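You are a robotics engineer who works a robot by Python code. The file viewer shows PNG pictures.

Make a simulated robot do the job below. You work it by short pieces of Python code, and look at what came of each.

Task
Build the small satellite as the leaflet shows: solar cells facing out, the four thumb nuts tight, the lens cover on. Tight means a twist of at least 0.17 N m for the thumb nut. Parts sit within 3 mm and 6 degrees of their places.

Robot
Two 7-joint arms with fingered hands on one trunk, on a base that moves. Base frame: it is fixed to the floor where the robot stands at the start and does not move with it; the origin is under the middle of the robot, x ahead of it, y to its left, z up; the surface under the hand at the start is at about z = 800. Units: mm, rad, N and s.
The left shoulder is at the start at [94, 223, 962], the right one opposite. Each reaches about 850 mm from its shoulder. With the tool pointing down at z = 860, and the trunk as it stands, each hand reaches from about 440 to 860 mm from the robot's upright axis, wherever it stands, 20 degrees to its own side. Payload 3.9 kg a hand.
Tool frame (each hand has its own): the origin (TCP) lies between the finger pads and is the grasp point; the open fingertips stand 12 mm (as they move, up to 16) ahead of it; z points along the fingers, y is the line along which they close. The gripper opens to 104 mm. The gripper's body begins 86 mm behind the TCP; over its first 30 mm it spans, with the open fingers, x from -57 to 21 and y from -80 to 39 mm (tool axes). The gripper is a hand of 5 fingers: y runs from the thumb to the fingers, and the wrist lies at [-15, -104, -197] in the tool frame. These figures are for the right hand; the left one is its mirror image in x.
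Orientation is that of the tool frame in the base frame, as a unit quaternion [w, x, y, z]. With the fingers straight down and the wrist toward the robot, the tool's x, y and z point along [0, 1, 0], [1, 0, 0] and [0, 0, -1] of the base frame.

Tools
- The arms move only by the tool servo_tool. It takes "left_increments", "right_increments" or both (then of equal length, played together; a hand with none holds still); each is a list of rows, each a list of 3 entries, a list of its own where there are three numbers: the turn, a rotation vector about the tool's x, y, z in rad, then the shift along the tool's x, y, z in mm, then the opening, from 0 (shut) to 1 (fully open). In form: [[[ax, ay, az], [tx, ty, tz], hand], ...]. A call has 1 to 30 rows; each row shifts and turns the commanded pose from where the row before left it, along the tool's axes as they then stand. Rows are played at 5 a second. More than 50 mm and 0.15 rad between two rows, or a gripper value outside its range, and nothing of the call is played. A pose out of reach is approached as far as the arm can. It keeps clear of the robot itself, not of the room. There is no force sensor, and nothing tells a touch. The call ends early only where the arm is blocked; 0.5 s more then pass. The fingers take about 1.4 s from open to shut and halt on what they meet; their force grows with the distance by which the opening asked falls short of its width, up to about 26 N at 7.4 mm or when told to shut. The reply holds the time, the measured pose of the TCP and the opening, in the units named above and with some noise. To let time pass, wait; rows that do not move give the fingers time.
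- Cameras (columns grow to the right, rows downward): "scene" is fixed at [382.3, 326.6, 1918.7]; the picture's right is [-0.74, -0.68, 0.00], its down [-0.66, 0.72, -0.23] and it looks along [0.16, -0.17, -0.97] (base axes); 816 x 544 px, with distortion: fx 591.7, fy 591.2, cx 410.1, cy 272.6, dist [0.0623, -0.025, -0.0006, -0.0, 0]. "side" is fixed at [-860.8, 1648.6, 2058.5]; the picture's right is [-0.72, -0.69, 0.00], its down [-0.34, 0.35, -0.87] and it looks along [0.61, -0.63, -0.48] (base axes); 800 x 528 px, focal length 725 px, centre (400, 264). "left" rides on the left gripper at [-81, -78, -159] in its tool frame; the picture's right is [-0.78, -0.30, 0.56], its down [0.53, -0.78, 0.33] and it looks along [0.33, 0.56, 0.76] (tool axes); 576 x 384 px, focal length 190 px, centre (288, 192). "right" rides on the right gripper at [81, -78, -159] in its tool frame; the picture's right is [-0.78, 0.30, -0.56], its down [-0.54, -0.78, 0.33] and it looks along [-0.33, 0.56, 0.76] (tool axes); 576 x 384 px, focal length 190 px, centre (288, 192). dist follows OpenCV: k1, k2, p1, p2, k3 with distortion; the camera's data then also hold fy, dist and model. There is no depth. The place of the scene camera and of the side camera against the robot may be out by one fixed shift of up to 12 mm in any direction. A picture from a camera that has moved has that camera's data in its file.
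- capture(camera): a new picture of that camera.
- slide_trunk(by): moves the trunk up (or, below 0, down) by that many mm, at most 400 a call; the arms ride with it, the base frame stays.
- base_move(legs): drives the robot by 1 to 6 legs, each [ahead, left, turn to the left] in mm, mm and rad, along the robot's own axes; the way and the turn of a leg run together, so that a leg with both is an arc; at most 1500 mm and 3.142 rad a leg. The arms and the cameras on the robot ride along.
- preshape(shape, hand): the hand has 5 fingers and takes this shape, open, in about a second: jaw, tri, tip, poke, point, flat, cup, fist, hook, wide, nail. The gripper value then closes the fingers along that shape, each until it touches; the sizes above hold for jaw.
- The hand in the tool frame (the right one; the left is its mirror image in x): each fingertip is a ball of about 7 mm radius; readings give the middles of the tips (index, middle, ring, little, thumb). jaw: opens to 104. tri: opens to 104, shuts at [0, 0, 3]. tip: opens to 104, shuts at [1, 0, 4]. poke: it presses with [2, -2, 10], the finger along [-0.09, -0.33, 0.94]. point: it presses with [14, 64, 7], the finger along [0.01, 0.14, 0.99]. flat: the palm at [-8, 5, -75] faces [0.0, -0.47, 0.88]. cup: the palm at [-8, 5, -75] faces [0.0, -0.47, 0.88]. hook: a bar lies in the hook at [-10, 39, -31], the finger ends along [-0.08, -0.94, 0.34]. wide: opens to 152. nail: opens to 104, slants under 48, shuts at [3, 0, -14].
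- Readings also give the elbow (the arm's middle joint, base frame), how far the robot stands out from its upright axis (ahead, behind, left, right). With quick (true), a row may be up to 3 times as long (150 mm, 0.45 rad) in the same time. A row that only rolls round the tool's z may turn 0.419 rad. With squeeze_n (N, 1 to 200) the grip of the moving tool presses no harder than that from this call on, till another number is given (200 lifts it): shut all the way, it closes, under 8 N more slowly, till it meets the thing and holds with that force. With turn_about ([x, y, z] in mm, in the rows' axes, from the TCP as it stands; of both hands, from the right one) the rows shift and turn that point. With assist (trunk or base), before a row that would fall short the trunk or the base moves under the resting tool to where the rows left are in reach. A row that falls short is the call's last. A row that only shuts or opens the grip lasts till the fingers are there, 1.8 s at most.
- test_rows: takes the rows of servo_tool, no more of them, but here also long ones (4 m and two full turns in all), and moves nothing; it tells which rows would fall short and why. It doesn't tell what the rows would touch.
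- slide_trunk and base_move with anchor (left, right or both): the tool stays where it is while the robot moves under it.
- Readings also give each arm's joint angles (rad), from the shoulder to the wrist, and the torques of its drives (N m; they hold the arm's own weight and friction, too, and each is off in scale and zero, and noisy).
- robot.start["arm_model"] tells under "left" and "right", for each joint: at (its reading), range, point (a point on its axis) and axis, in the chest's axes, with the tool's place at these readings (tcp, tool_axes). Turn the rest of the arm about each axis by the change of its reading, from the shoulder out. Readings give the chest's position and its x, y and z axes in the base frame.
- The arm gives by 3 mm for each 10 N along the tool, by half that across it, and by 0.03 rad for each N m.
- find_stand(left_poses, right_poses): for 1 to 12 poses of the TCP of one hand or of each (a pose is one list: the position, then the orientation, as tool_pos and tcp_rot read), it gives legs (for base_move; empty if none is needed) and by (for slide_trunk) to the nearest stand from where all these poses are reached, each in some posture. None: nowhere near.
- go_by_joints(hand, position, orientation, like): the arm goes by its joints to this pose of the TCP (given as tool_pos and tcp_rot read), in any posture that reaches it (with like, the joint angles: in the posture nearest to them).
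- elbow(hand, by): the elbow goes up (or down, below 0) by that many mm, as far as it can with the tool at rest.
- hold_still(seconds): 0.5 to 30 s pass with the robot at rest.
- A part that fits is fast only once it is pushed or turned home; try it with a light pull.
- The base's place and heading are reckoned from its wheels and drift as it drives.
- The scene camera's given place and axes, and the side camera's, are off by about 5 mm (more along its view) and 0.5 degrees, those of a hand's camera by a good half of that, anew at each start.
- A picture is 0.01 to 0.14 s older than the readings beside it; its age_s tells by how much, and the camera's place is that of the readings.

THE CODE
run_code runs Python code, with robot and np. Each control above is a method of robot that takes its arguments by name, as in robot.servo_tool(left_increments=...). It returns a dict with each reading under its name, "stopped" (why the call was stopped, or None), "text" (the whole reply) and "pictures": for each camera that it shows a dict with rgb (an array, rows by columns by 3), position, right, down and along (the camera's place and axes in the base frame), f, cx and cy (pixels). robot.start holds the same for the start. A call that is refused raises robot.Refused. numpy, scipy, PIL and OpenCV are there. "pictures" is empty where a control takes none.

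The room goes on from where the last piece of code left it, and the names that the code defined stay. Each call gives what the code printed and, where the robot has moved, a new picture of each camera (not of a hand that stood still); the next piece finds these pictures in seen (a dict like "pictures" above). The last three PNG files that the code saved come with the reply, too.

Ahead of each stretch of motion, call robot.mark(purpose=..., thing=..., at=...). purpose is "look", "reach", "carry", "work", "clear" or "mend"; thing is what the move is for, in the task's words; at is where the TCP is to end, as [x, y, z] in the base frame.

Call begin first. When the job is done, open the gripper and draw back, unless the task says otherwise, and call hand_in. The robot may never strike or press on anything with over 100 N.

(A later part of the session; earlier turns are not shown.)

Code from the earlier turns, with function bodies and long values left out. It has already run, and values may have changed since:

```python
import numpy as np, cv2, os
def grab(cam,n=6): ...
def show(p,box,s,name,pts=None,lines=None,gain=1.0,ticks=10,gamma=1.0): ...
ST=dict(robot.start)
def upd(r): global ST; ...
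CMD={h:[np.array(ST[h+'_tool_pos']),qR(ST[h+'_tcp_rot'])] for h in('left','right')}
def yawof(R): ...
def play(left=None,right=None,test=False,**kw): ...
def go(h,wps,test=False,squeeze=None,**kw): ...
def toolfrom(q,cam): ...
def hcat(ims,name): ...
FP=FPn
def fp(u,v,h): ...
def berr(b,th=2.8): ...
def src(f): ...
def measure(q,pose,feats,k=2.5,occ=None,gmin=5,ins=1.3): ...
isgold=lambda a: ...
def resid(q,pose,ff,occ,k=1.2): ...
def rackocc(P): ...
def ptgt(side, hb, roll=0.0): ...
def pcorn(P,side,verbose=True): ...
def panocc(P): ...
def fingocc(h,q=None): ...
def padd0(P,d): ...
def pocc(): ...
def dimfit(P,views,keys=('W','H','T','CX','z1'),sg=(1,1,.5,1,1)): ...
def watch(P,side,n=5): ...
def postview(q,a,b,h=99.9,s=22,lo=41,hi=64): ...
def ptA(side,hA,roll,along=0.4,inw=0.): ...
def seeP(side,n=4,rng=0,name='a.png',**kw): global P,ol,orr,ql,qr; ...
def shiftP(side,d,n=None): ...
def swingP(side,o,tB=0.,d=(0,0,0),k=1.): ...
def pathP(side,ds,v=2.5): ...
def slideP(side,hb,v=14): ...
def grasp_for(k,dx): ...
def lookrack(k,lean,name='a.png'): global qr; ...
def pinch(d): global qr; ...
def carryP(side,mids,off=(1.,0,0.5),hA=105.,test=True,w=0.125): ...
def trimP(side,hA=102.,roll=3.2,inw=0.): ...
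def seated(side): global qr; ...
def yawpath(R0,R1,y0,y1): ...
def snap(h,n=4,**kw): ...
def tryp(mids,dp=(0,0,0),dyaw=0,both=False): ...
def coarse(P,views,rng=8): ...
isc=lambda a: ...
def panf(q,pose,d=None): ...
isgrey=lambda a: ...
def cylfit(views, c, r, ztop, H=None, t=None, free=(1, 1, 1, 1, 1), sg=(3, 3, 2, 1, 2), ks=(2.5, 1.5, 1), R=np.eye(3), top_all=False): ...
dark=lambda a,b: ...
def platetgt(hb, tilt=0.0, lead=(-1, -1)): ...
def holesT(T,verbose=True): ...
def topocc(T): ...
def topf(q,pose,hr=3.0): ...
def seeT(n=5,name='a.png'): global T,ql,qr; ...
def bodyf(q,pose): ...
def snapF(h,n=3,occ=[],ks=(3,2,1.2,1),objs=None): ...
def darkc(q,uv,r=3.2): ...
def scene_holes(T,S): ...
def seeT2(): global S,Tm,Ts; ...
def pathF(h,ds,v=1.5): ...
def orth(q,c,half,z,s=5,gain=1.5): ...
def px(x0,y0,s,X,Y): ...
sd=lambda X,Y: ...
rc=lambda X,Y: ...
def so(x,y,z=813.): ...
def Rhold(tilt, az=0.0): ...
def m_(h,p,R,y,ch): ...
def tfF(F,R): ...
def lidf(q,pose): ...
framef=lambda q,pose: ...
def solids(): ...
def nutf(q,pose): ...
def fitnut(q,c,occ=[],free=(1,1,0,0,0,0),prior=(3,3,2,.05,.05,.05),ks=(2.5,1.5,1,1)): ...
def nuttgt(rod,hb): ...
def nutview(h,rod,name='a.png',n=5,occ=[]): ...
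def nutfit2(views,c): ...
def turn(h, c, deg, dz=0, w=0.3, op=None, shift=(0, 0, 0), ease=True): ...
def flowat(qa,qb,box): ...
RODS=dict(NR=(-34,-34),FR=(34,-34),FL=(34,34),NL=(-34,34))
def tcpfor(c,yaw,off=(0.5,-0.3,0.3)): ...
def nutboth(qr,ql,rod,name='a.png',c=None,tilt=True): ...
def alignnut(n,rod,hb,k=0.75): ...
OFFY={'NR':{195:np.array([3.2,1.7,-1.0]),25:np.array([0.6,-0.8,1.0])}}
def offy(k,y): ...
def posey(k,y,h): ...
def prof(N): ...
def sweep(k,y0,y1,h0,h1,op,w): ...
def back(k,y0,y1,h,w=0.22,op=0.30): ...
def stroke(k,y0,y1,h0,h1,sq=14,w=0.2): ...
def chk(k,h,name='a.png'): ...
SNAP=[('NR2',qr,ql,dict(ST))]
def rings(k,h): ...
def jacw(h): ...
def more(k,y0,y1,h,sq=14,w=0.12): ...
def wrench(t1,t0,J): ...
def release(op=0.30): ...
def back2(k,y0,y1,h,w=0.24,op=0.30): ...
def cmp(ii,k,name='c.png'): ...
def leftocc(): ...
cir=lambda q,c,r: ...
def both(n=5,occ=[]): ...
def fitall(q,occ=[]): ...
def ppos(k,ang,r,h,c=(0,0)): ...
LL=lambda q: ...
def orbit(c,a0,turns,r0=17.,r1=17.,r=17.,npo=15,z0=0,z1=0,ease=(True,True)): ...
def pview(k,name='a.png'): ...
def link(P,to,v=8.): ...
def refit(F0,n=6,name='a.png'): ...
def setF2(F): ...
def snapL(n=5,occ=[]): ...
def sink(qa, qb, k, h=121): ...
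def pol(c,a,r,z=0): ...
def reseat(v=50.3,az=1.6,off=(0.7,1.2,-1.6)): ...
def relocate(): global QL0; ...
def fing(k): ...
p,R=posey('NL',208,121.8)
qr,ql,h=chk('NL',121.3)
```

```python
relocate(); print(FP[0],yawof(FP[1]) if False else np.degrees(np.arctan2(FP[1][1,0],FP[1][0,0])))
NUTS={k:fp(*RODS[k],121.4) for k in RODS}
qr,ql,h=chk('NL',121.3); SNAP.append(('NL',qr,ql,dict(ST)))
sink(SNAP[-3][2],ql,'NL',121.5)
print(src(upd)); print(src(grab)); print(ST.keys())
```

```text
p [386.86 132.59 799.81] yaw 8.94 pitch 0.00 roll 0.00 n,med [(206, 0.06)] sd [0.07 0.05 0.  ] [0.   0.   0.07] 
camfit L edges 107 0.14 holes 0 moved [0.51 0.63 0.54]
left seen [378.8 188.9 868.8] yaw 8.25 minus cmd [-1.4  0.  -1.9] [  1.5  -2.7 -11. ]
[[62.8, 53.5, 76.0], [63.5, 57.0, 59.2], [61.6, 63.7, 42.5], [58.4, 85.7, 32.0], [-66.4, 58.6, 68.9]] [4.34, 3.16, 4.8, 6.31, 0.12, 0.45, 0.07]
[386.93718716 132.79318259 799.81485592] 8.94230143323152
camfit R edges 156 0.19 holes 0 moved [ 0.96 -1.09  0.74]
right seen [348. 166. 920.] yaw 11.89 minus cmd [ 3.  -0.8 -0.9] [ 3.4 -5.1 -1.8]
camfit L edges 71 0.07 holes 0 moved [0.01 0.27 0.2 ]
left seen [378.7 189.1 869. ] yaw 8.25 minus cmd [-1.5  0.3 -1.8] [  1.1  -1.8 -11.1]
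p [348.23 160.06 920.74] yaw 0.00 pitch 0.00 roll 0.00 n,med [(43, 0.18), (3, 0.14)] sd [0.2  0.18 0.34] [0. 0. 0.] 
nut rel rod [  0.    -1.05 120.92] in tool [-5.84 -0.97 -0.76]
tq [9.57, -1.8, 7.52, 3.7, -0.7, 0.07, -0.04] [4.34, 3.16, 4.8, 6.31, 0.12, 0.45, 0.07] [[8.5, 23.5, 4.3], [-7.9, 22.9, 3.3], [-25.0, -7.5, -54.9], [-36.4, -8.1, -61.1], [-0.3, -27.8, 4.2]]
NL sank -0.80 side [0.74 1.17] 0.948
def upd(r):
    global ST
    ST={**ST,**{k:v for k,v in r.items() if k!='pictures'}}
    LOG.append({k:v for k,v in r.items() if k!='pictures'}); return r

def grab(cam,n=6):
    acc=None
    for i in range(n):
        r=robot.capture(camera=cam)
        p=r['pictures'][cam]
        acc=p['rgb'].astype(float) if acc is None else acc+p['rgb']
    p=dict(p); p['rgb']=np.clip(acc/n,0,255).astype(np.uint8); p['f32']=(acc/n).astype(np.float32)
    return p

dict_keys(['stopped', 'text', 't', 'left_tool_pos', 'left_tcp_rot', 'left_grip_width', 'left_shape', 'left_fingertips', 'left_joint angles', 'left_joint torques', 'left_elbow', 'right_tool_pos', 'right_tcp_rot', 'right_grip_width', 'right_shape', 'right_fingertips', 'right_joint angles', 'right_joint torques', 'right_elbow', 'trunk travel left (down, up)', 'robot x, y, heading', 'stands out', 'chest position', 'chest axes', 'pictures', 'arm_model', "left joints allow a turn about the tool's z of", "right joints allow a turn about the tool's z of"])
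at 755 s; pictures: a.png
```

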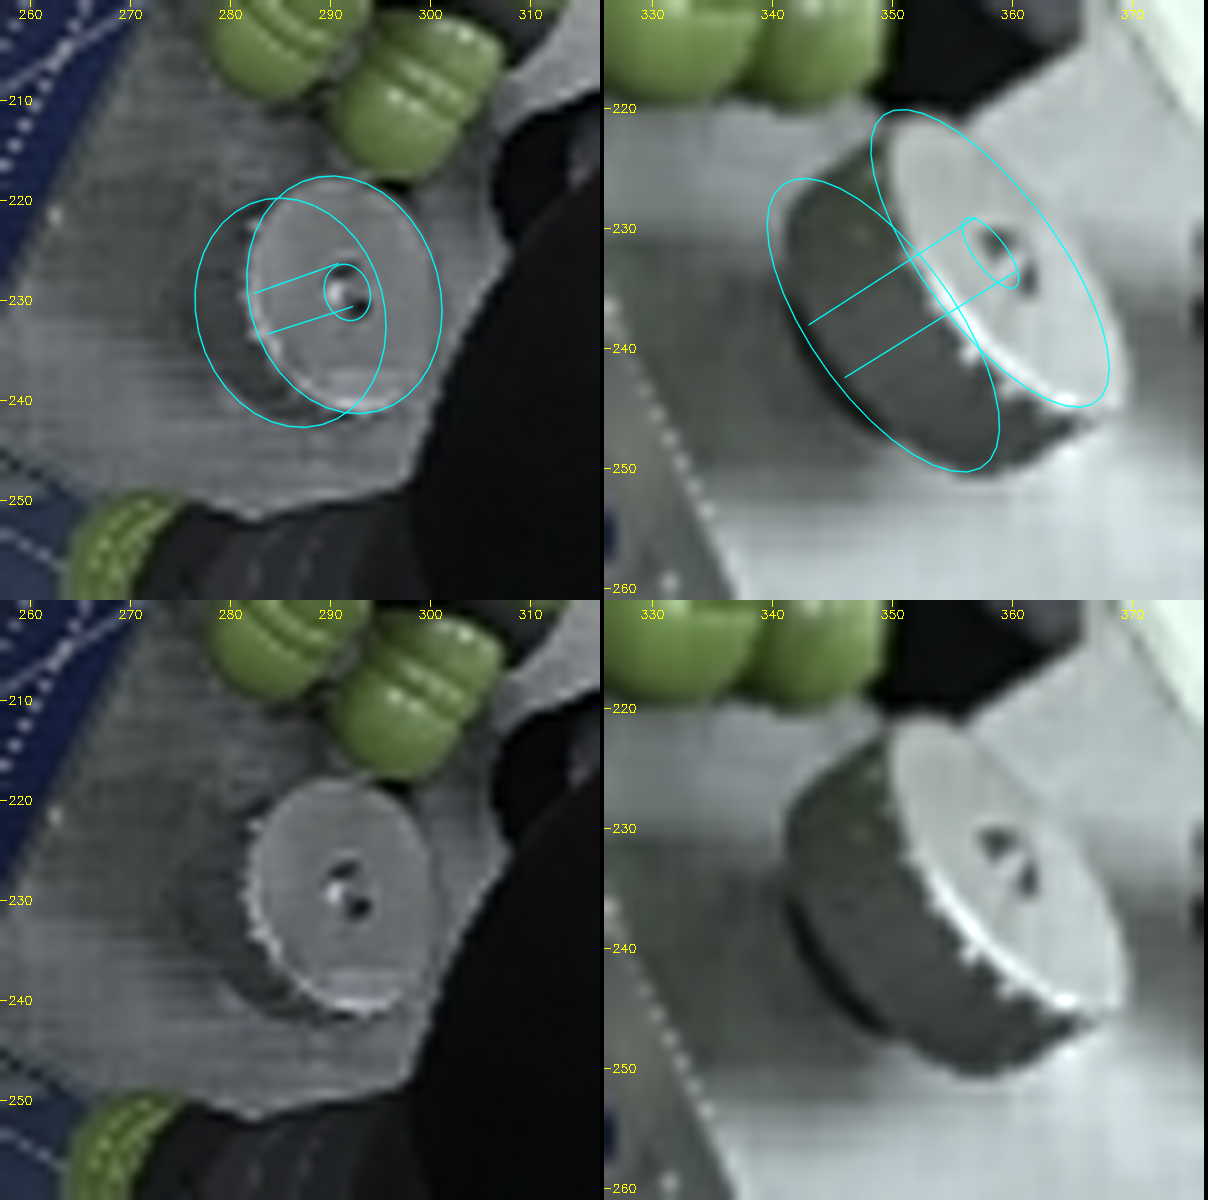

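```python
r=robot.capture(camera='right'); print(r.keys()); print(r['text'][:1500])
```

```text
dict_keys(['stopped', 'text', 'taken', 'pictures'])
taken
at 755 s; pictures: none, as the robot has not moved
```

```python
r=robot.test_rows(right_increments=[[[0,0,0],[0,0,0],0.3]]); print(r.keys())
def tq(n=4,h='right'):
    A=[];B=[];T=[];Rr=[]
    for i in range(n):
        upd(robot.hold_still(seconds=0.5)); A.append(ST['right_joint torques']); B.append(ST['left_joint torques']); T.append(ST['right_fingertips']); Rr.append(ST['right_joint angles'])
    return np.array(A),np.array(B),np.array(T),np.array(Rr)
A,B,T,Q=tq(5); print(A,A.std(0,ddof=1).round(3)); print(T.std(0).round(2)[[0,1,4]]); print(Q)
J=jacw('right'); print(J.round(2))
```

```text
dict_keys(['stopped', 'text', 'every row is in reach', 'right fingertips at the last pose, as now bent (base frame)', 'pictures'])
[[ 9.51 -1.78  7.06  3.83 -0.81  0.04 -0.03]
 [ 9.35 -1.52  7.15  3.99 -0.8   0.05  0.  ]
 [ 9.43 -0.95  7.28  4.05 -0.82  0.04  0.  ]
 [ 9.48 -1.03  7.01  4.14 -0.83  0.03  0.  ]
 [ 9.29 -1.15  7.16  4.14 -0.83  0.04  0.05]] [0.091 0.352 0.104 0.129 0.013 0.007 0.029]
[[0. 0. 0.]
 [0. 0. 0.]
 [0. 0. 0.]]
[[ 0.993  0.342 -1.607  2.22   0.333 -1.726  1.538]
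 [ 0.993  0.342 -1.607  2.22   0.333 -1.726  1.538]
 [ 0.993  0.342 -1.607  2.22   0.333 -1.726  1.538]
 [ 0.993  0.342 -1.607  2.22   0.333 -1.726  1.538]
 [ 0.993  0.342 -1.607  2.22   0.333 -1.726  1.538]]
[[ 0.34  0.2   0.24 -0.28 -0.19 -0.05  0.  ]
 [ 0.   -0.43  0.11  0.12 -0.04  0.21  0.04]
 [ 0.3  -0.13  0.29  0.18 -0.11  0.02  0.01]
 [ 0.   -0.55  0.79  0.56 -0.27  0.78  0.6 ]
 [-1.   -0.   -0.33  0.03  0.95  0.13  0.13]
 [-0.   -0.84 -0.52  0.83  0.14  0.61 -0.79]]
at 757 s; pictures: scene, side
```

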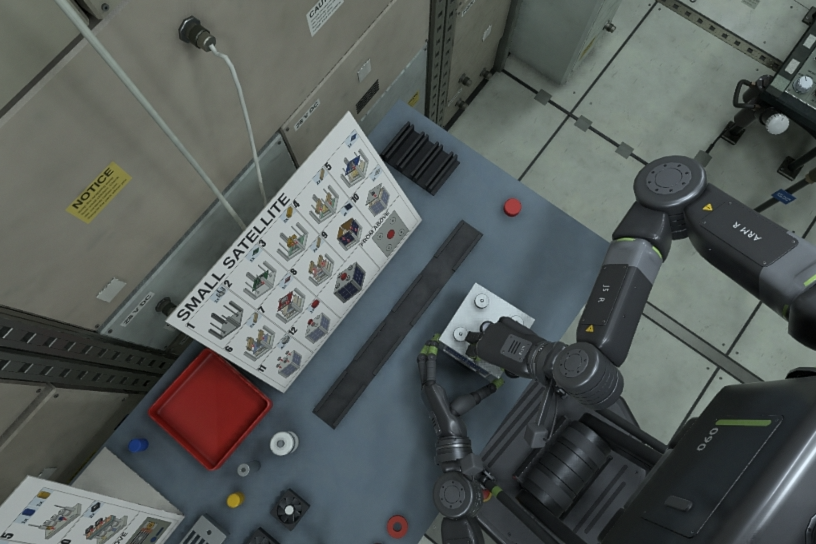

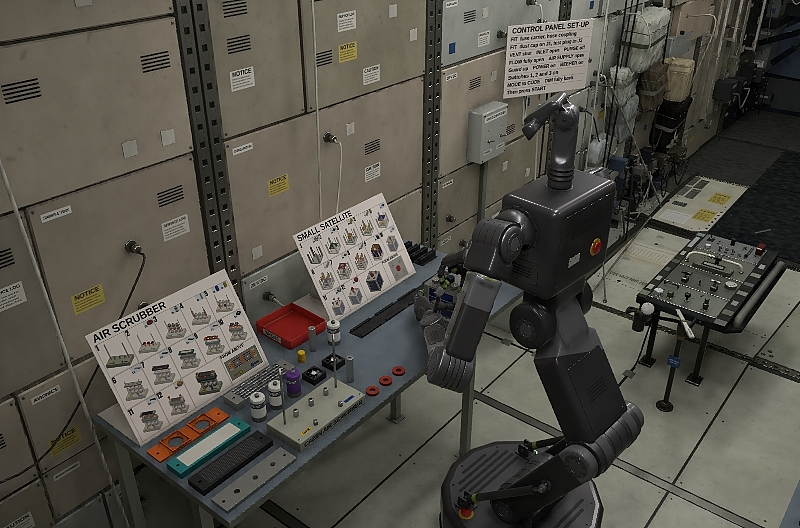

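```python
reseat(); relocate(); print(FP[0],np.degrees(np.arctan2(FP[1][1,0],FP[1][0,0])))
NUTS={k:fp(*RODS[k],121.2) for k in RODS}
qr,ql,h=chk('NL',121.3); SNAP.append(('NL',qr,ql,dict(ST)))
```

```text
shift [-2.6 -7.2  0. ] turn 1.7
t 761.0 left pos [379.8 181.5 869.1] yaw 10.6 err [ 1.   0.2 -1.6] rot [-3. -3.  0.] grip 120.8 q [-0.16  0.61 -0.68  1.89  2.28  0.03 -0.51]
p [386.87 132.63 799.81] yaw 8.85 pitch 0.00 roll 0.00 n,med [(256, 0.09)] sd [0.07 0.05 0.  ] [0.   0.   0.07] 
camfit L edges 82 0.08 holes 0 moved [-0.32  0.17 -0.72]
left seen [380.1 182.9 868.5] yaw 10.63 minus cmd [ 1.3  1.5 -2.2] [-3.5 -2.3  1.5]
[[64.8, 52.4, 74.6], [63.1, 53.0, 58.0], [64.0, 61.0, 42.5], [50.9, 78.0, 32.0], [-68.9, 52.2, 69.5]] [2.7, 2.36, 1.89, 7.24, -0.02, -0.85, -0.09]
[386.95467485 132.828251   799.81485592] 8.85263469442635
camfit R edges 151 0.21 holes 0 moved [ 1.45 -0.5   0.38]
right seen [348.7 166.4 919.8] yaw 12.10 minus cmd [ 3.7 -0.4 -1.2] [-0.8 -4.6  1.7]
camfit L edges 70 0.07 holes 0 moved [ 0.04 -0.03 -0.02]
left seen [380.2 182.8 868.5] yaw 10.64 minus cmd [ 1.3  1.5 -2.2] [-3.8 -2.   1.8]
p [346.62 160.37 922.21] yaw 0.00 pitch 0.00 roll 0.00 n,med [(36, 0.26), (16, 0.18)] sd [0.15 0.14 0.16] [0. 0. 0.] 
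nut rel rod [ -1.62  -0.58 122.4 ] in tool [-5.51 -3.32 -2.46]
tq [9.4, -1.26, 6.89, 3.87, -0.82, 0.05, 0.02] [2.7, 2.36, 1.89, 7.24, -0.02, -0.85, -0.09] [[8.5, 23.5, 4.3], [-7.9, 22.9, 3.3], [-25.0, -7.5, -54.9], [-36.9, -7.7, -61.1], [0.5, -25.4, 2.2]]
at 761 s; pictures: scene, left, side, a.png
```

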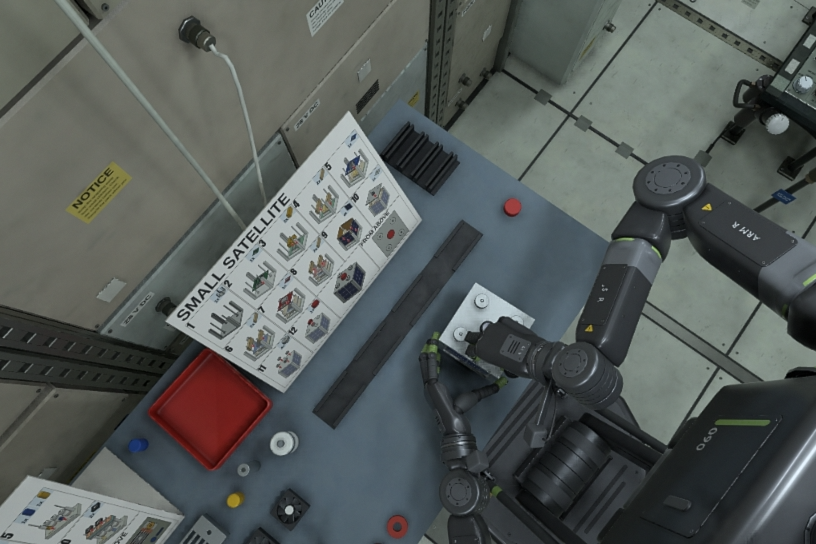

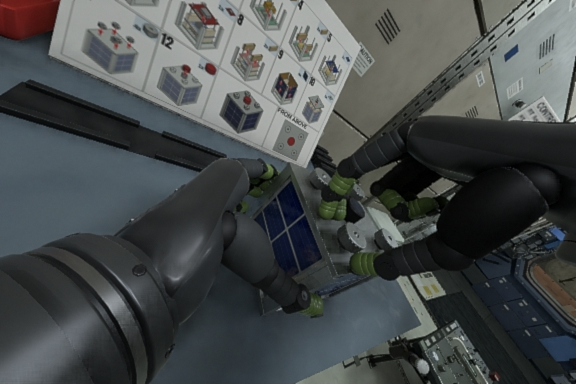

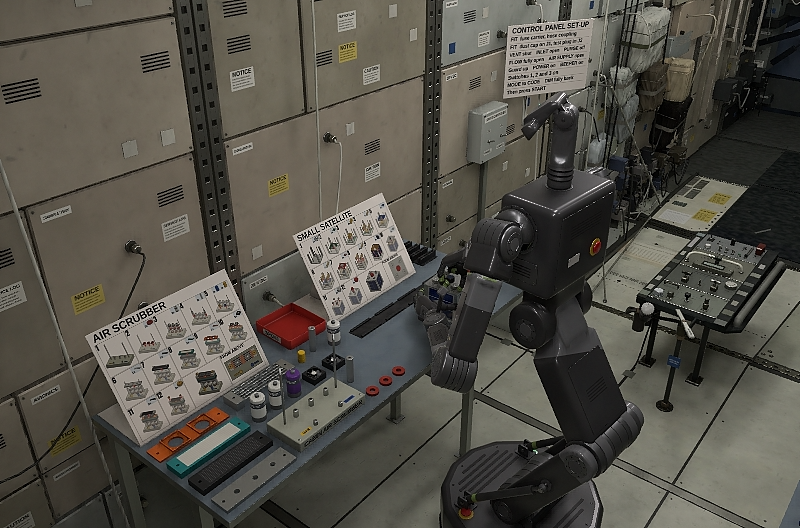

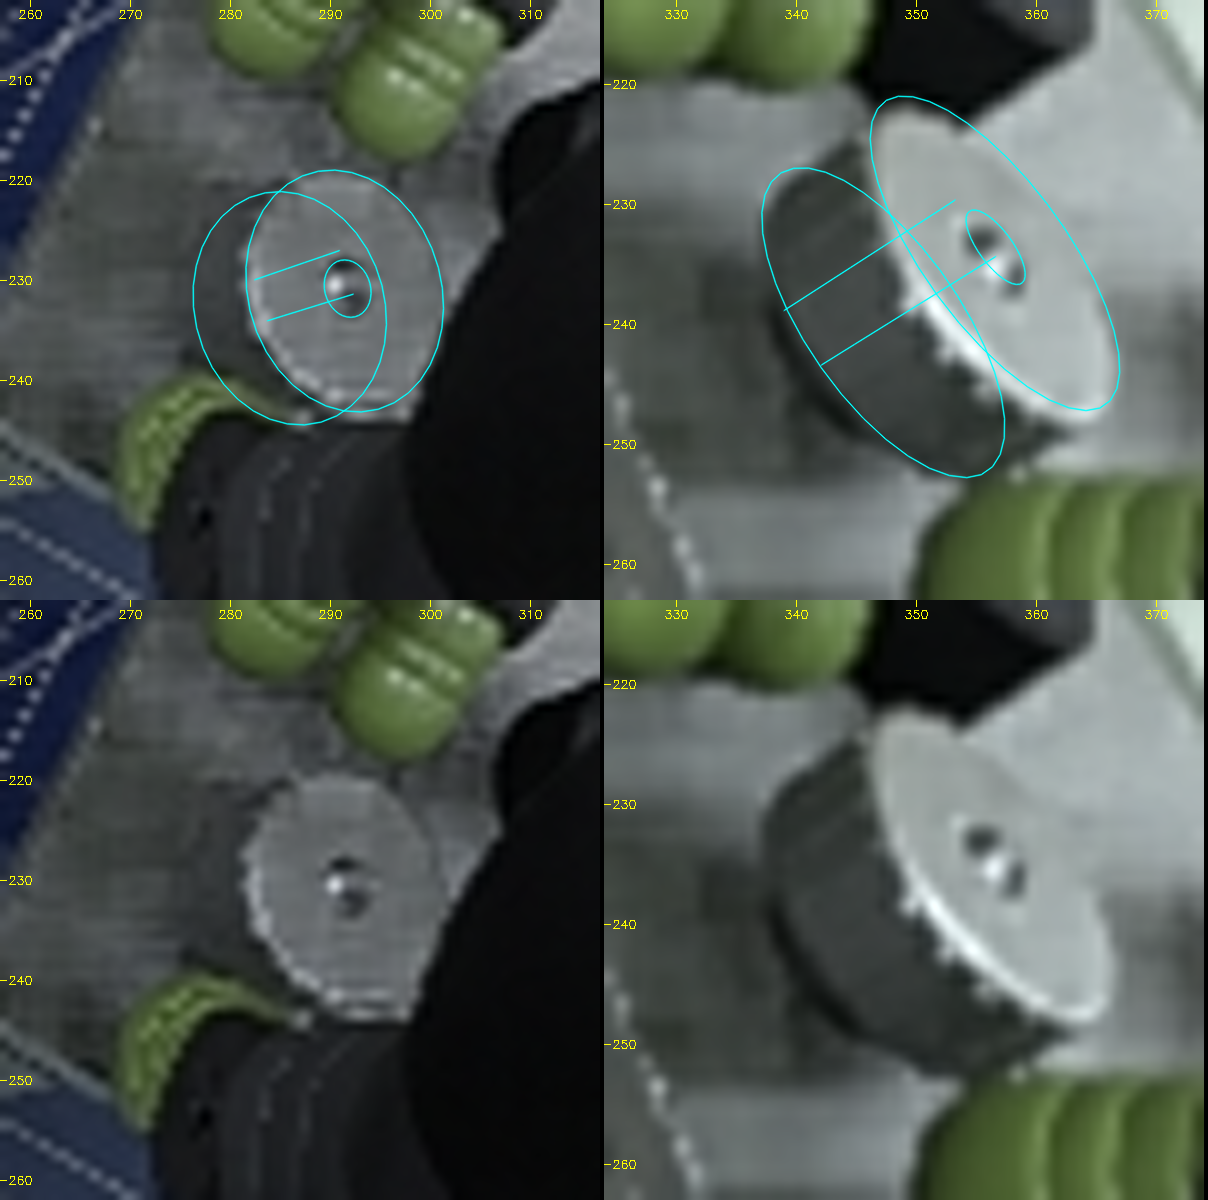

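```python
OFFY['NL']={205:np.array([4.0,1.1,-0.6]),15:np.array([3.2,-0.2,-0.4])}
def fs():
    T=np.array(ST['right_fingertips']); print('  t',ST['right_joint torques'],'tips',T[[0,1,4]].tolist(),'grip',ST['right_grip_width'],'L',ST['left_joint torques'])
robot.mark(purpose='work',thing='near-left thumb nut',at=posey('NL',25,121.5)[0].round(1).tolist())
back2('NL',12,48,121.6,w=0.16); fs()
qr,ql,h=chk('NL',121.3); SNAP.append(('NL',qr,ql,dict(ST)))
print((toolfrom(qr,'R')[0]-fp(*RODS['NL'],0))@FP[1])
```

```text
t 762.7 right pos [346.7 159.8 919.3] yaw 48.1 err [ 3.1 -0.5 -2.5] rot [-3. -1.  1.] grip 31.4 q [ 1.14  0.56 -1.68  2.24  0.54 -1.15  0.99]
  t [9.48, 1.18, 8.09, 3.6, -0.67, 0.37, 0.09] tips [[8.5, 23.5, 4.3], [-9.0, 23.0, 5.0], [-0.4, -22.5, 2.9]] grip 31.4 L [4.05, 0.79, 3.03, 7.45, 0.06, -0.35, 0.03]
camfit R edges 147 0.12 holes 0 moved [-0.74  1.56  1.07]
right seen [345.9 161.6 921.4] yaw 47.84 minus cmd [ 2.3  1.3 -0.4] [ 6.  -8.1 -2.8]
camfit L edges 68 0.11 holes 0 moved [-1.87  1.49 -1.65]
left seen [378.9 183.8 868. ] yaw 10.37 minus cmd [ 0.1  2.4 -2.7] [ -4.4 -11.9  -3. ]
p [347.66 160.46 920.49] yaw 0.00 pitch 0.00 roll 0.00 n,med [(31, 0.17), (8, 0.33)] sd [0.14 0.11 0.18] [0. 0. 0.] 
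nut rel rod [ -0.57  -0.65 120.67] in tool [-2.08  0.28  0.94]
tq [9.48, 1.18, 8.09, 3.6, -0.67, 0.37, 0.09] [4.05, 0.79, 3.03, 7.45, 0.06, -0.35, 0.03] [[8.5, 23.5, 4.3], [-9.0, 23.0, 5.0], [-25.0, -7.5, -54.9], [-35.4, -8.3, -61.1], [-0.4, -22.5, 2.9]]
[ -2.1081927    0.78716176 121.60719718]
at 763 s; pictures: scene, right, left, side, a.png
```

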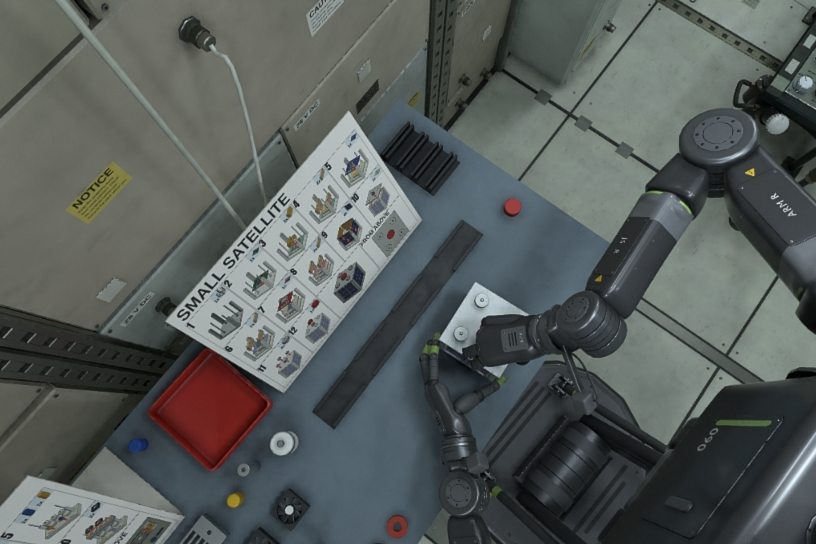

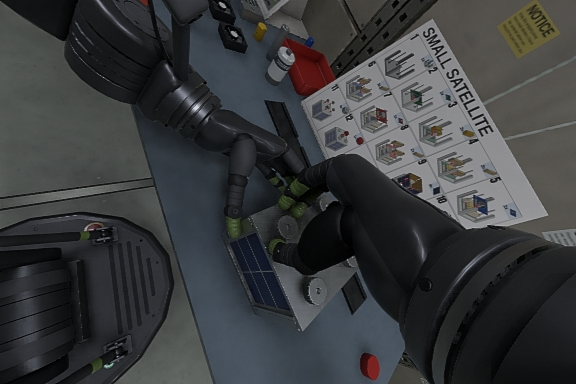

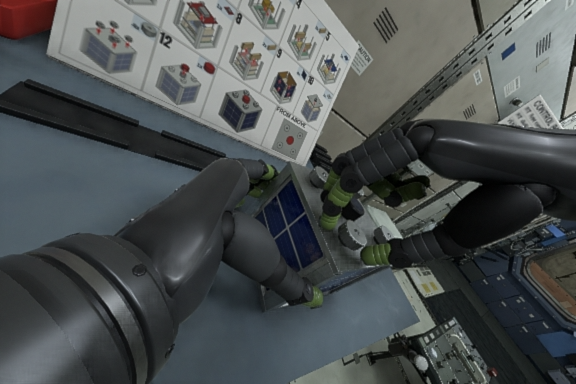

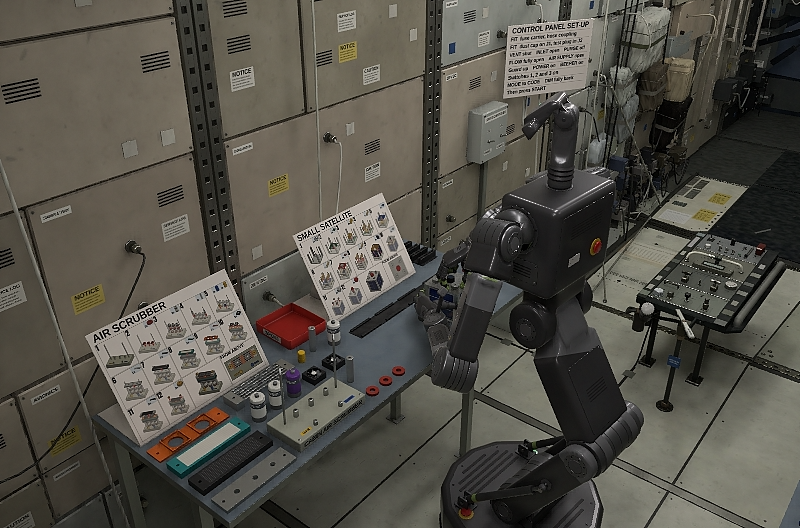

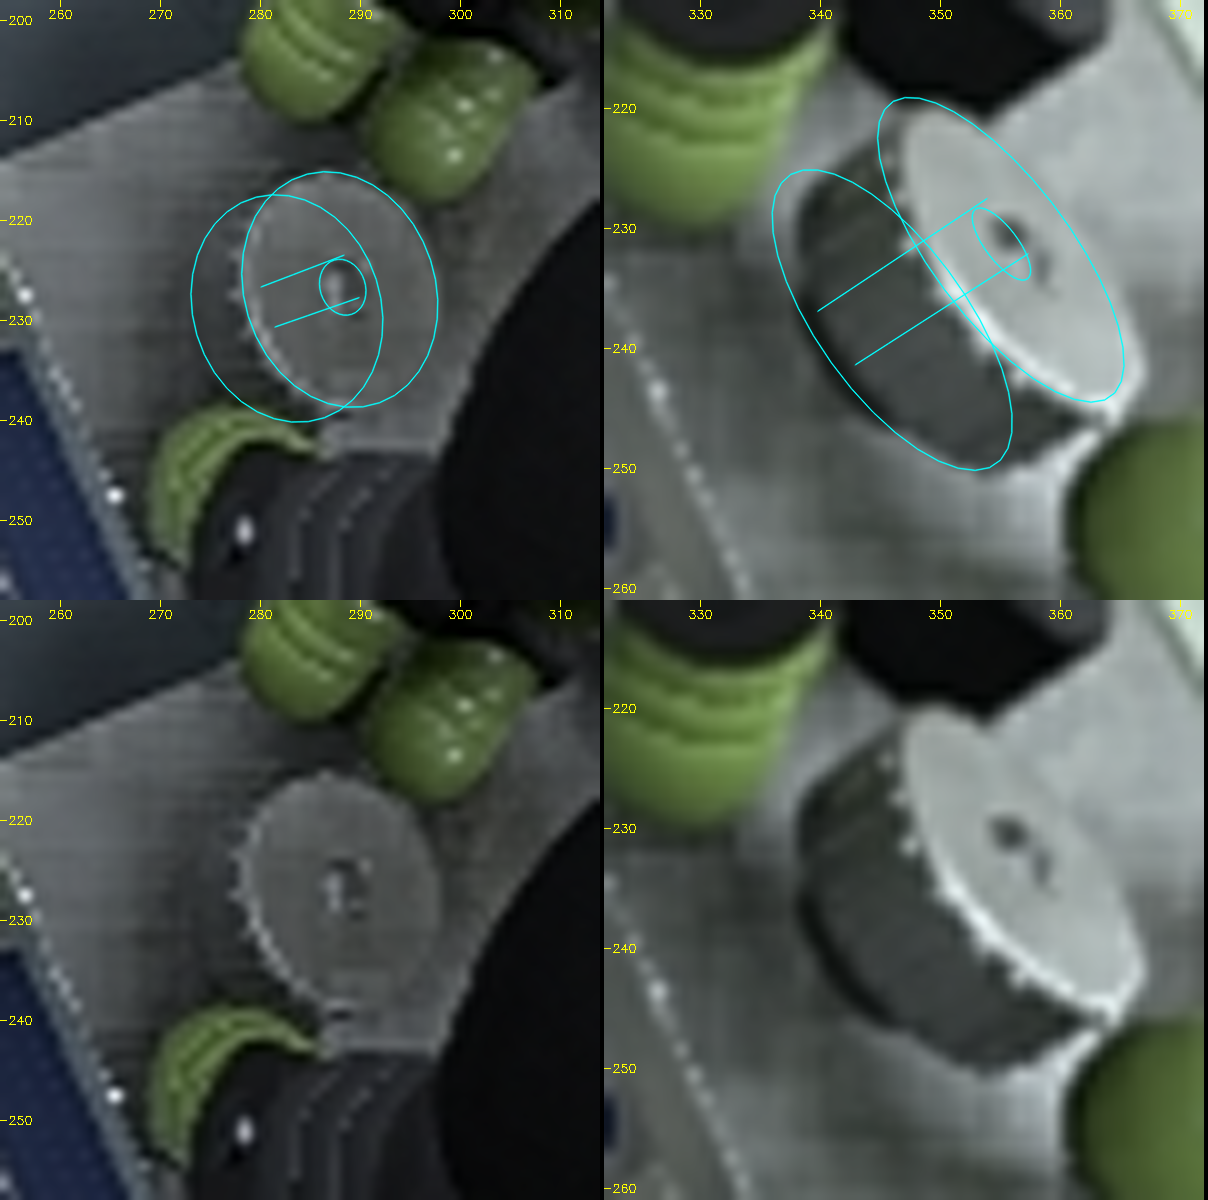

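```python
OFFY['NL'][48]=np.array([2.9,1.7,-0.4]); OFFY['NL'][15]=np.array([2.9,1.2,-0.4])
p,R=posey('NL',48,121.6)
play(right=[(p,R,0.3),(p,R,0.)],squeeze_n=22); fs()
TS=[]
def sn(tag):
    qr=grab('right',6); ql=grab('left',6); TS.append((tag,qr,ql,dict(ST)))
sn(48)
for y in (41,34):
    play(right=[(*posey('NL',y+3.5,121.6),0.),(*posey('NL',y,121.6),0.)]); fs(); sn(y)
def strip(ii,bl=(338,214,374,254),name='a.png',br=(268,205,308,245)):
    hcat([np.vstack([show(TS[i][2],bl,10,None,gain=1.3)[:400,:360],show(TS[i][1],br,9,None,gain=1.8)[:360,:360]]) for i in ii],name)
strip([0,1,2])
```

```text
t 764.0 right pos [347.  157.4 919.4] yaw 48.1 err [ 2.9 -1.3 -2.4] rot [-1. -2.  1.] grip 16.5 q [ 1.14  0.56 -1.67  2.24  0.55 -1.15  0.99]
  t [9.56, 0.82, 7.63, 3.84, -0.74, 0.45, 0.01] tips [[9.7, 13.5, 3.5], [-9.0, 14.5, 3.5], [-0.5, -17.2, 2.7]] grip 16.5 L [4.1, 1.7, 3.0, 7.43, 0.11, -0.38, 0.07]
t 764.9 right pos [346.8 157.3 919.3] yaw 41.1 err [ 2.8 -1.6 -2.5] rot [-2.  1.  1.] grip 15.6 q [ 1.12  0.53 -1.67  2.26  0.49 -1.25  1.12]
  t [10.55, -0.15, 8.21, 4.03, -0.86, 0.24, 0.02] tips [[9.5, 12.5, 3.8], [-9.0, 14.5, 3.5], [-0.5, -17.2, 2.7]] grip 15.6 L [4.43, 1.85, 2.6, 7.43, 0.07, -0.38, 0.03]
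t 765.7 right pos [347.  157.4 919.4] yaw 33.8 err [ 3.1 -1.8 -2.4] rot [-4.  2. -4.] grip 15.5 q [ 1.08  0.5  -1.65  2.26  0.44 -1.37  1.23]
  t [9.99, -0.22, 9.21, 3.77, -1.2, 0.28, 0.05] tips [[9.5, 12.5, 3.8], [-9.0, 14.5, 3.5], [-0.5, -17.2, 2.7]] grip 15.5 L [4.3, 1.42, 2.71, 7.36, 0.06, -0.45, 0.02]
at 766 s; pictures: scene, right, side, a.png
```

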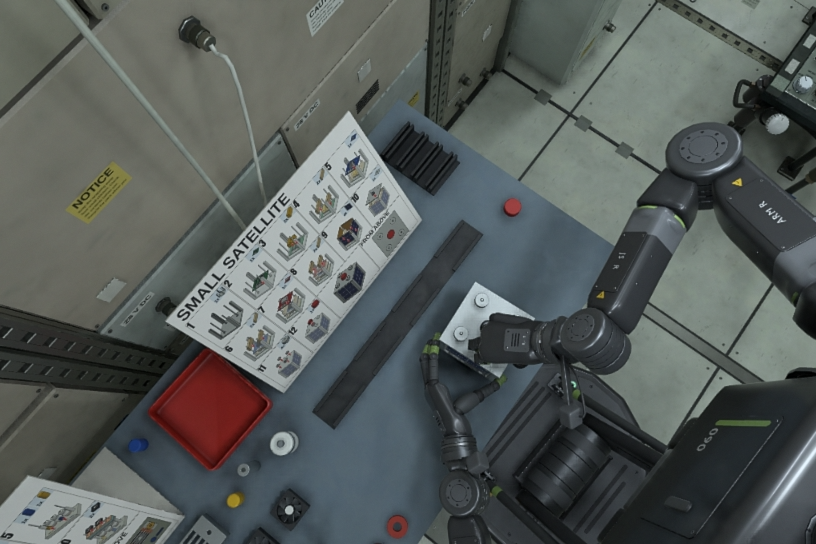

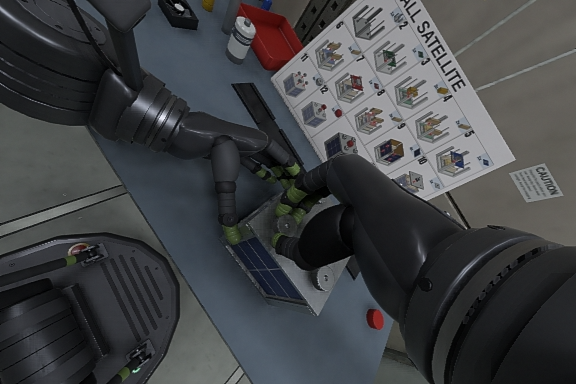

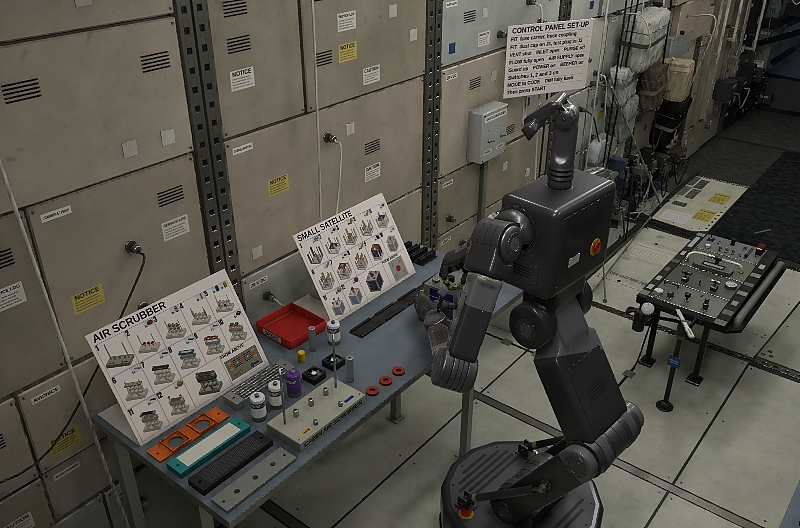

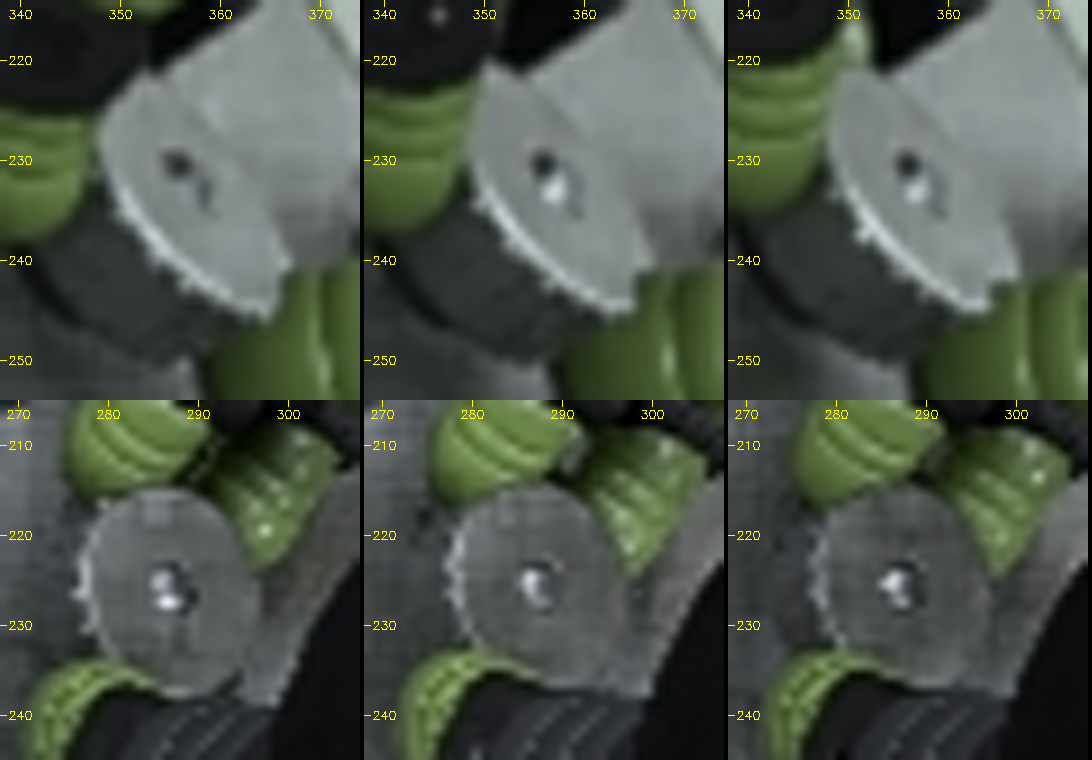

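```python
y0=34
for y in (20,6,-8):
    play(right=[(*posey('NL',y0+(y-y0)*f,121.8),0.) for f in (0.3,0.7,1)]); fs(); sn(y); y0=y
    T=np.array(ST['right_fingertips'])
    if abs(T[4,0])>3 or ST['right_joint torques'][6]>0.25: break
strip(range(2,len(TS)))
```

```text
t 766.6 right pos [347.1 157.7 919.4] yaw 19.8 err [ 3.3 -2.  -2.6] rot [-1. -2. -4.] grip 15.4 q [ 1.02  0.41 -1.61  2.26  0.36 -1.61  1.43]
  t [9.62, -1.69, 8.44, 4.43, -1.12, 0.34, 0.14] tips [[9.5, 12.5, 3.8], [-9.0, 14.5, 3.5], [-1.3, -16.9, 3.3]] grip 15.4 L [3.74, 1.77, 3.04, 7.47, 0.03, -0.5, 0.04]
t 767.5 right pos [347.5 157.9 919.3] yaw 5.9 err [ 3.7 -2.2 -2.7] rot [-4. -4. -1.] grip 14.4 q [ 0.97  0.32 -1.6   2.22  0.32 -1.81  1.61]
  t [9.05, -4.02, 8.0, 4.87, -0.95, 0.57, 0.16] tips [[8.5, 11.7, 4.2], [-9.0, 14.5, 3.5], [-0.5, -15.7, 2.2]] grip 14.4 L [4.45, 1.84, 2.64, 7.46, 0.08, -0.46, 0.04]
t 768.4 right pos [347.4 159.4 919.9] yaw -8.2 err [ 3.5 -1.1 -2.1] rot [-7. -4. -3.] grip 13.5 q [ 0.91  0.24 -1.55  2.16  0.29 -2.01  1.76]
  t [8.77, -5.62, 7.52, 5.36, -0.8, 0.7, 0.18] tips [[9.0, 12.0, 3.4], [-7.5, 15.1, 3.9], [-0.5, -15.7, 2.2]] grip 13.5 L [4.51, 1.68, 2.54, 7.59, 0.1, -0.45, 0.08]
at 768 s; pictures: scene, right, side, a.png
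```

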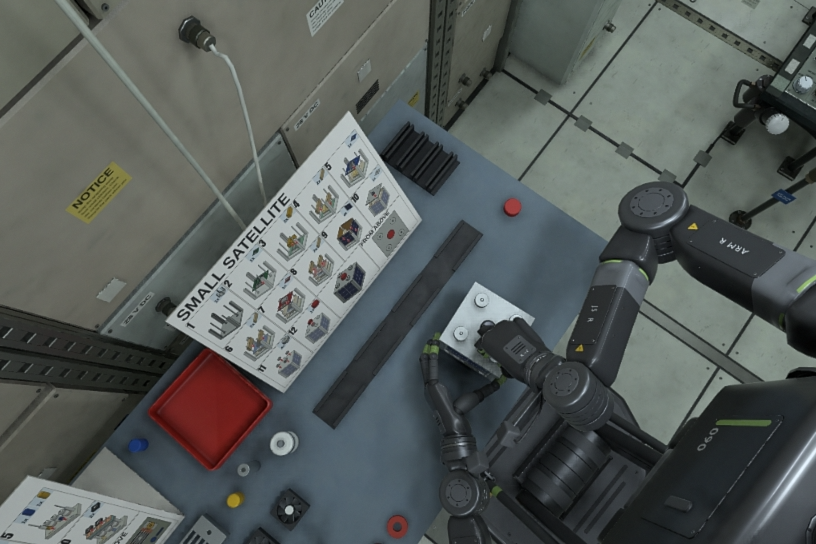

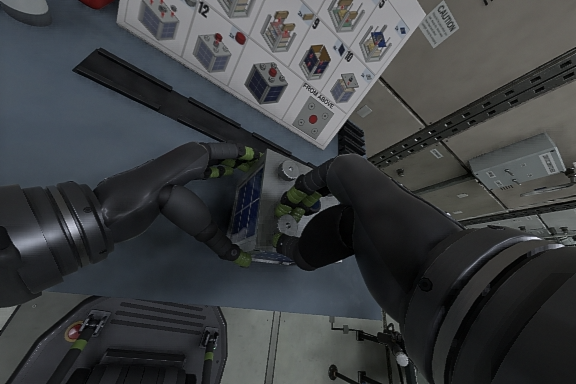

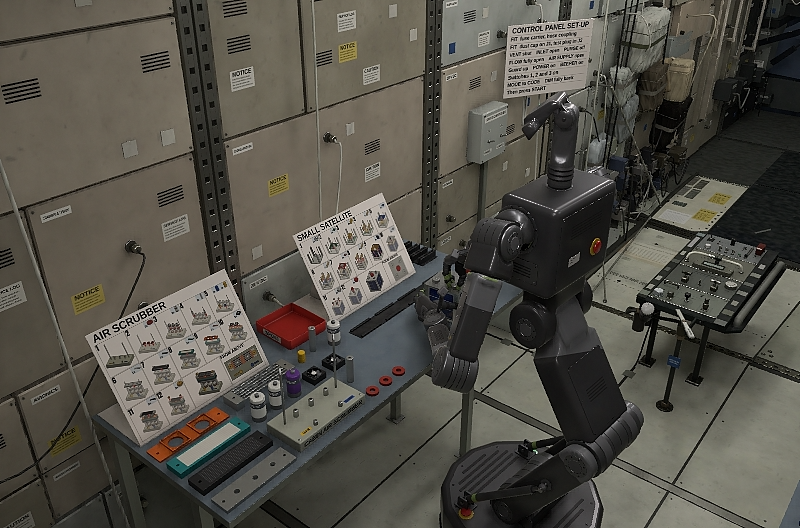

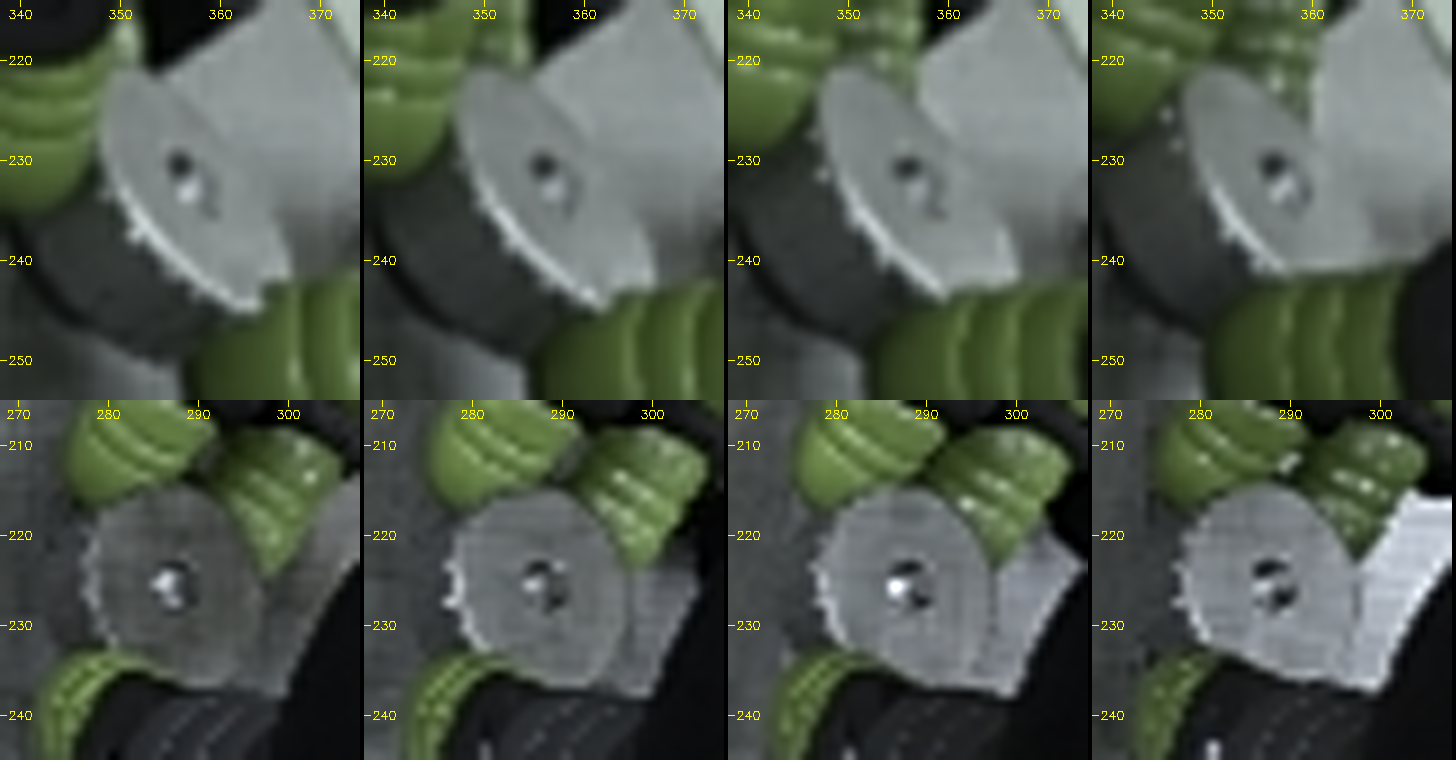

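```python
def rel2(op=0.30,n=1):
    t1=[ST['right_joint torques']]+[upd(robot.hold_still(seconds=0.5))['right_joint torques'] for i in range(n)]; J=jacw('right')
    play(right=[(CMD['right'][0],CMD['right'][1],op)])
    t2=[ST['right_joint torques']]+[upd(robot.hold_still(seconds=0.5))['right_joint torques'] for i in range(n)]
    print(np.array(t1),np.array(t2),sep='\n'); return wrench(np.mean(t1,0),np.mean(t2,0),J)
w=rel2(); fs(); sn('open')
qr,ql,h=chk('NL',121.0,'b.png'); SNAP.append(('NL',qr,ql,dict(ST)))
strip([-2,-1])
```

```text
t 770.3 right pos [346.2 160.7 917.8] yaw -8.0 err [ 2.3  0.2 -4.2] rot [-2. -4. -0.] grip 31.8 q [ 0.9   0.23 -1.55  2.15  0.29 -2.    1.76]
[[ 8.77 -5.62  7.52  5.36 -0.8   0.7   0.18]
 [ 9.06 -5.82  7.08  5.49 -0.71  0.61  0.15]]
[[ 9.08 -0.23  5.87  3.42 -0.59 -0.36 -0.07]
 [ 8.89 -0.08  5.79  3.11 -0.61 -0.51 -0.02]]
F [-4.   5.6  7. ] M [-0.063 -0.018 -0.094] cw twist 0.094 +- 0.060
  t [8.89, -0.08, 5.79, 3.11, -0.61, -0.51, -0.02] tips [[9.4, 21.9, 4.0], [-7.9, 22.1, 2.6], [0.5, -22.5, 2.6]] grip 31.9 L [3.15, 2.17, 2.02, 6.28, 0.06, -0.38, 0.03]
camfit R edges 105 0.19 holes 0 moved [0.53 1.67 1.09]
right seen [345.5 163.2 919. ] yaw -8.05 minus cmd [ 1.6  2.8 -3. ] [ 1.9 -4.8 -0.8]
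camfit L edges 57 0.09 holes 0 moved [-0.52  1.81 -1.45]
left seen [379.7 184.8 867. ] yaw 10.27 minus cmd [ 0.9  3.5 -3.7] [ 3.1 -9.3 -4.7]
p [347.83 159.07 920.43] yaw 0.00 pitch 0.00 roll 0.00 n,med [(37, 0.24), (7, 0.09)] sd [0.14 0.21 0.23] [0. 0. 0.] 
nut rel rod [ -0.62  -2.05 120.61] in tool [-3.8   2.89 -1.39]
tq [8.89, -0.08, 5.79, 3.11, -0.61, -0.51, -0.02] [3.15, 2.17, 2.02, 6.28, 0.06, -0.38, 0.03] [[9.4, 21.9, 4.0], [-7.9, 22.1, 2.6], [-24.9, -6.4, -55.8], [-37.5, -8.3, -62.4], [0.5, -22.5, 2.6]]
at 771 s; pictures: scene, right, side, b.png, a.png
```

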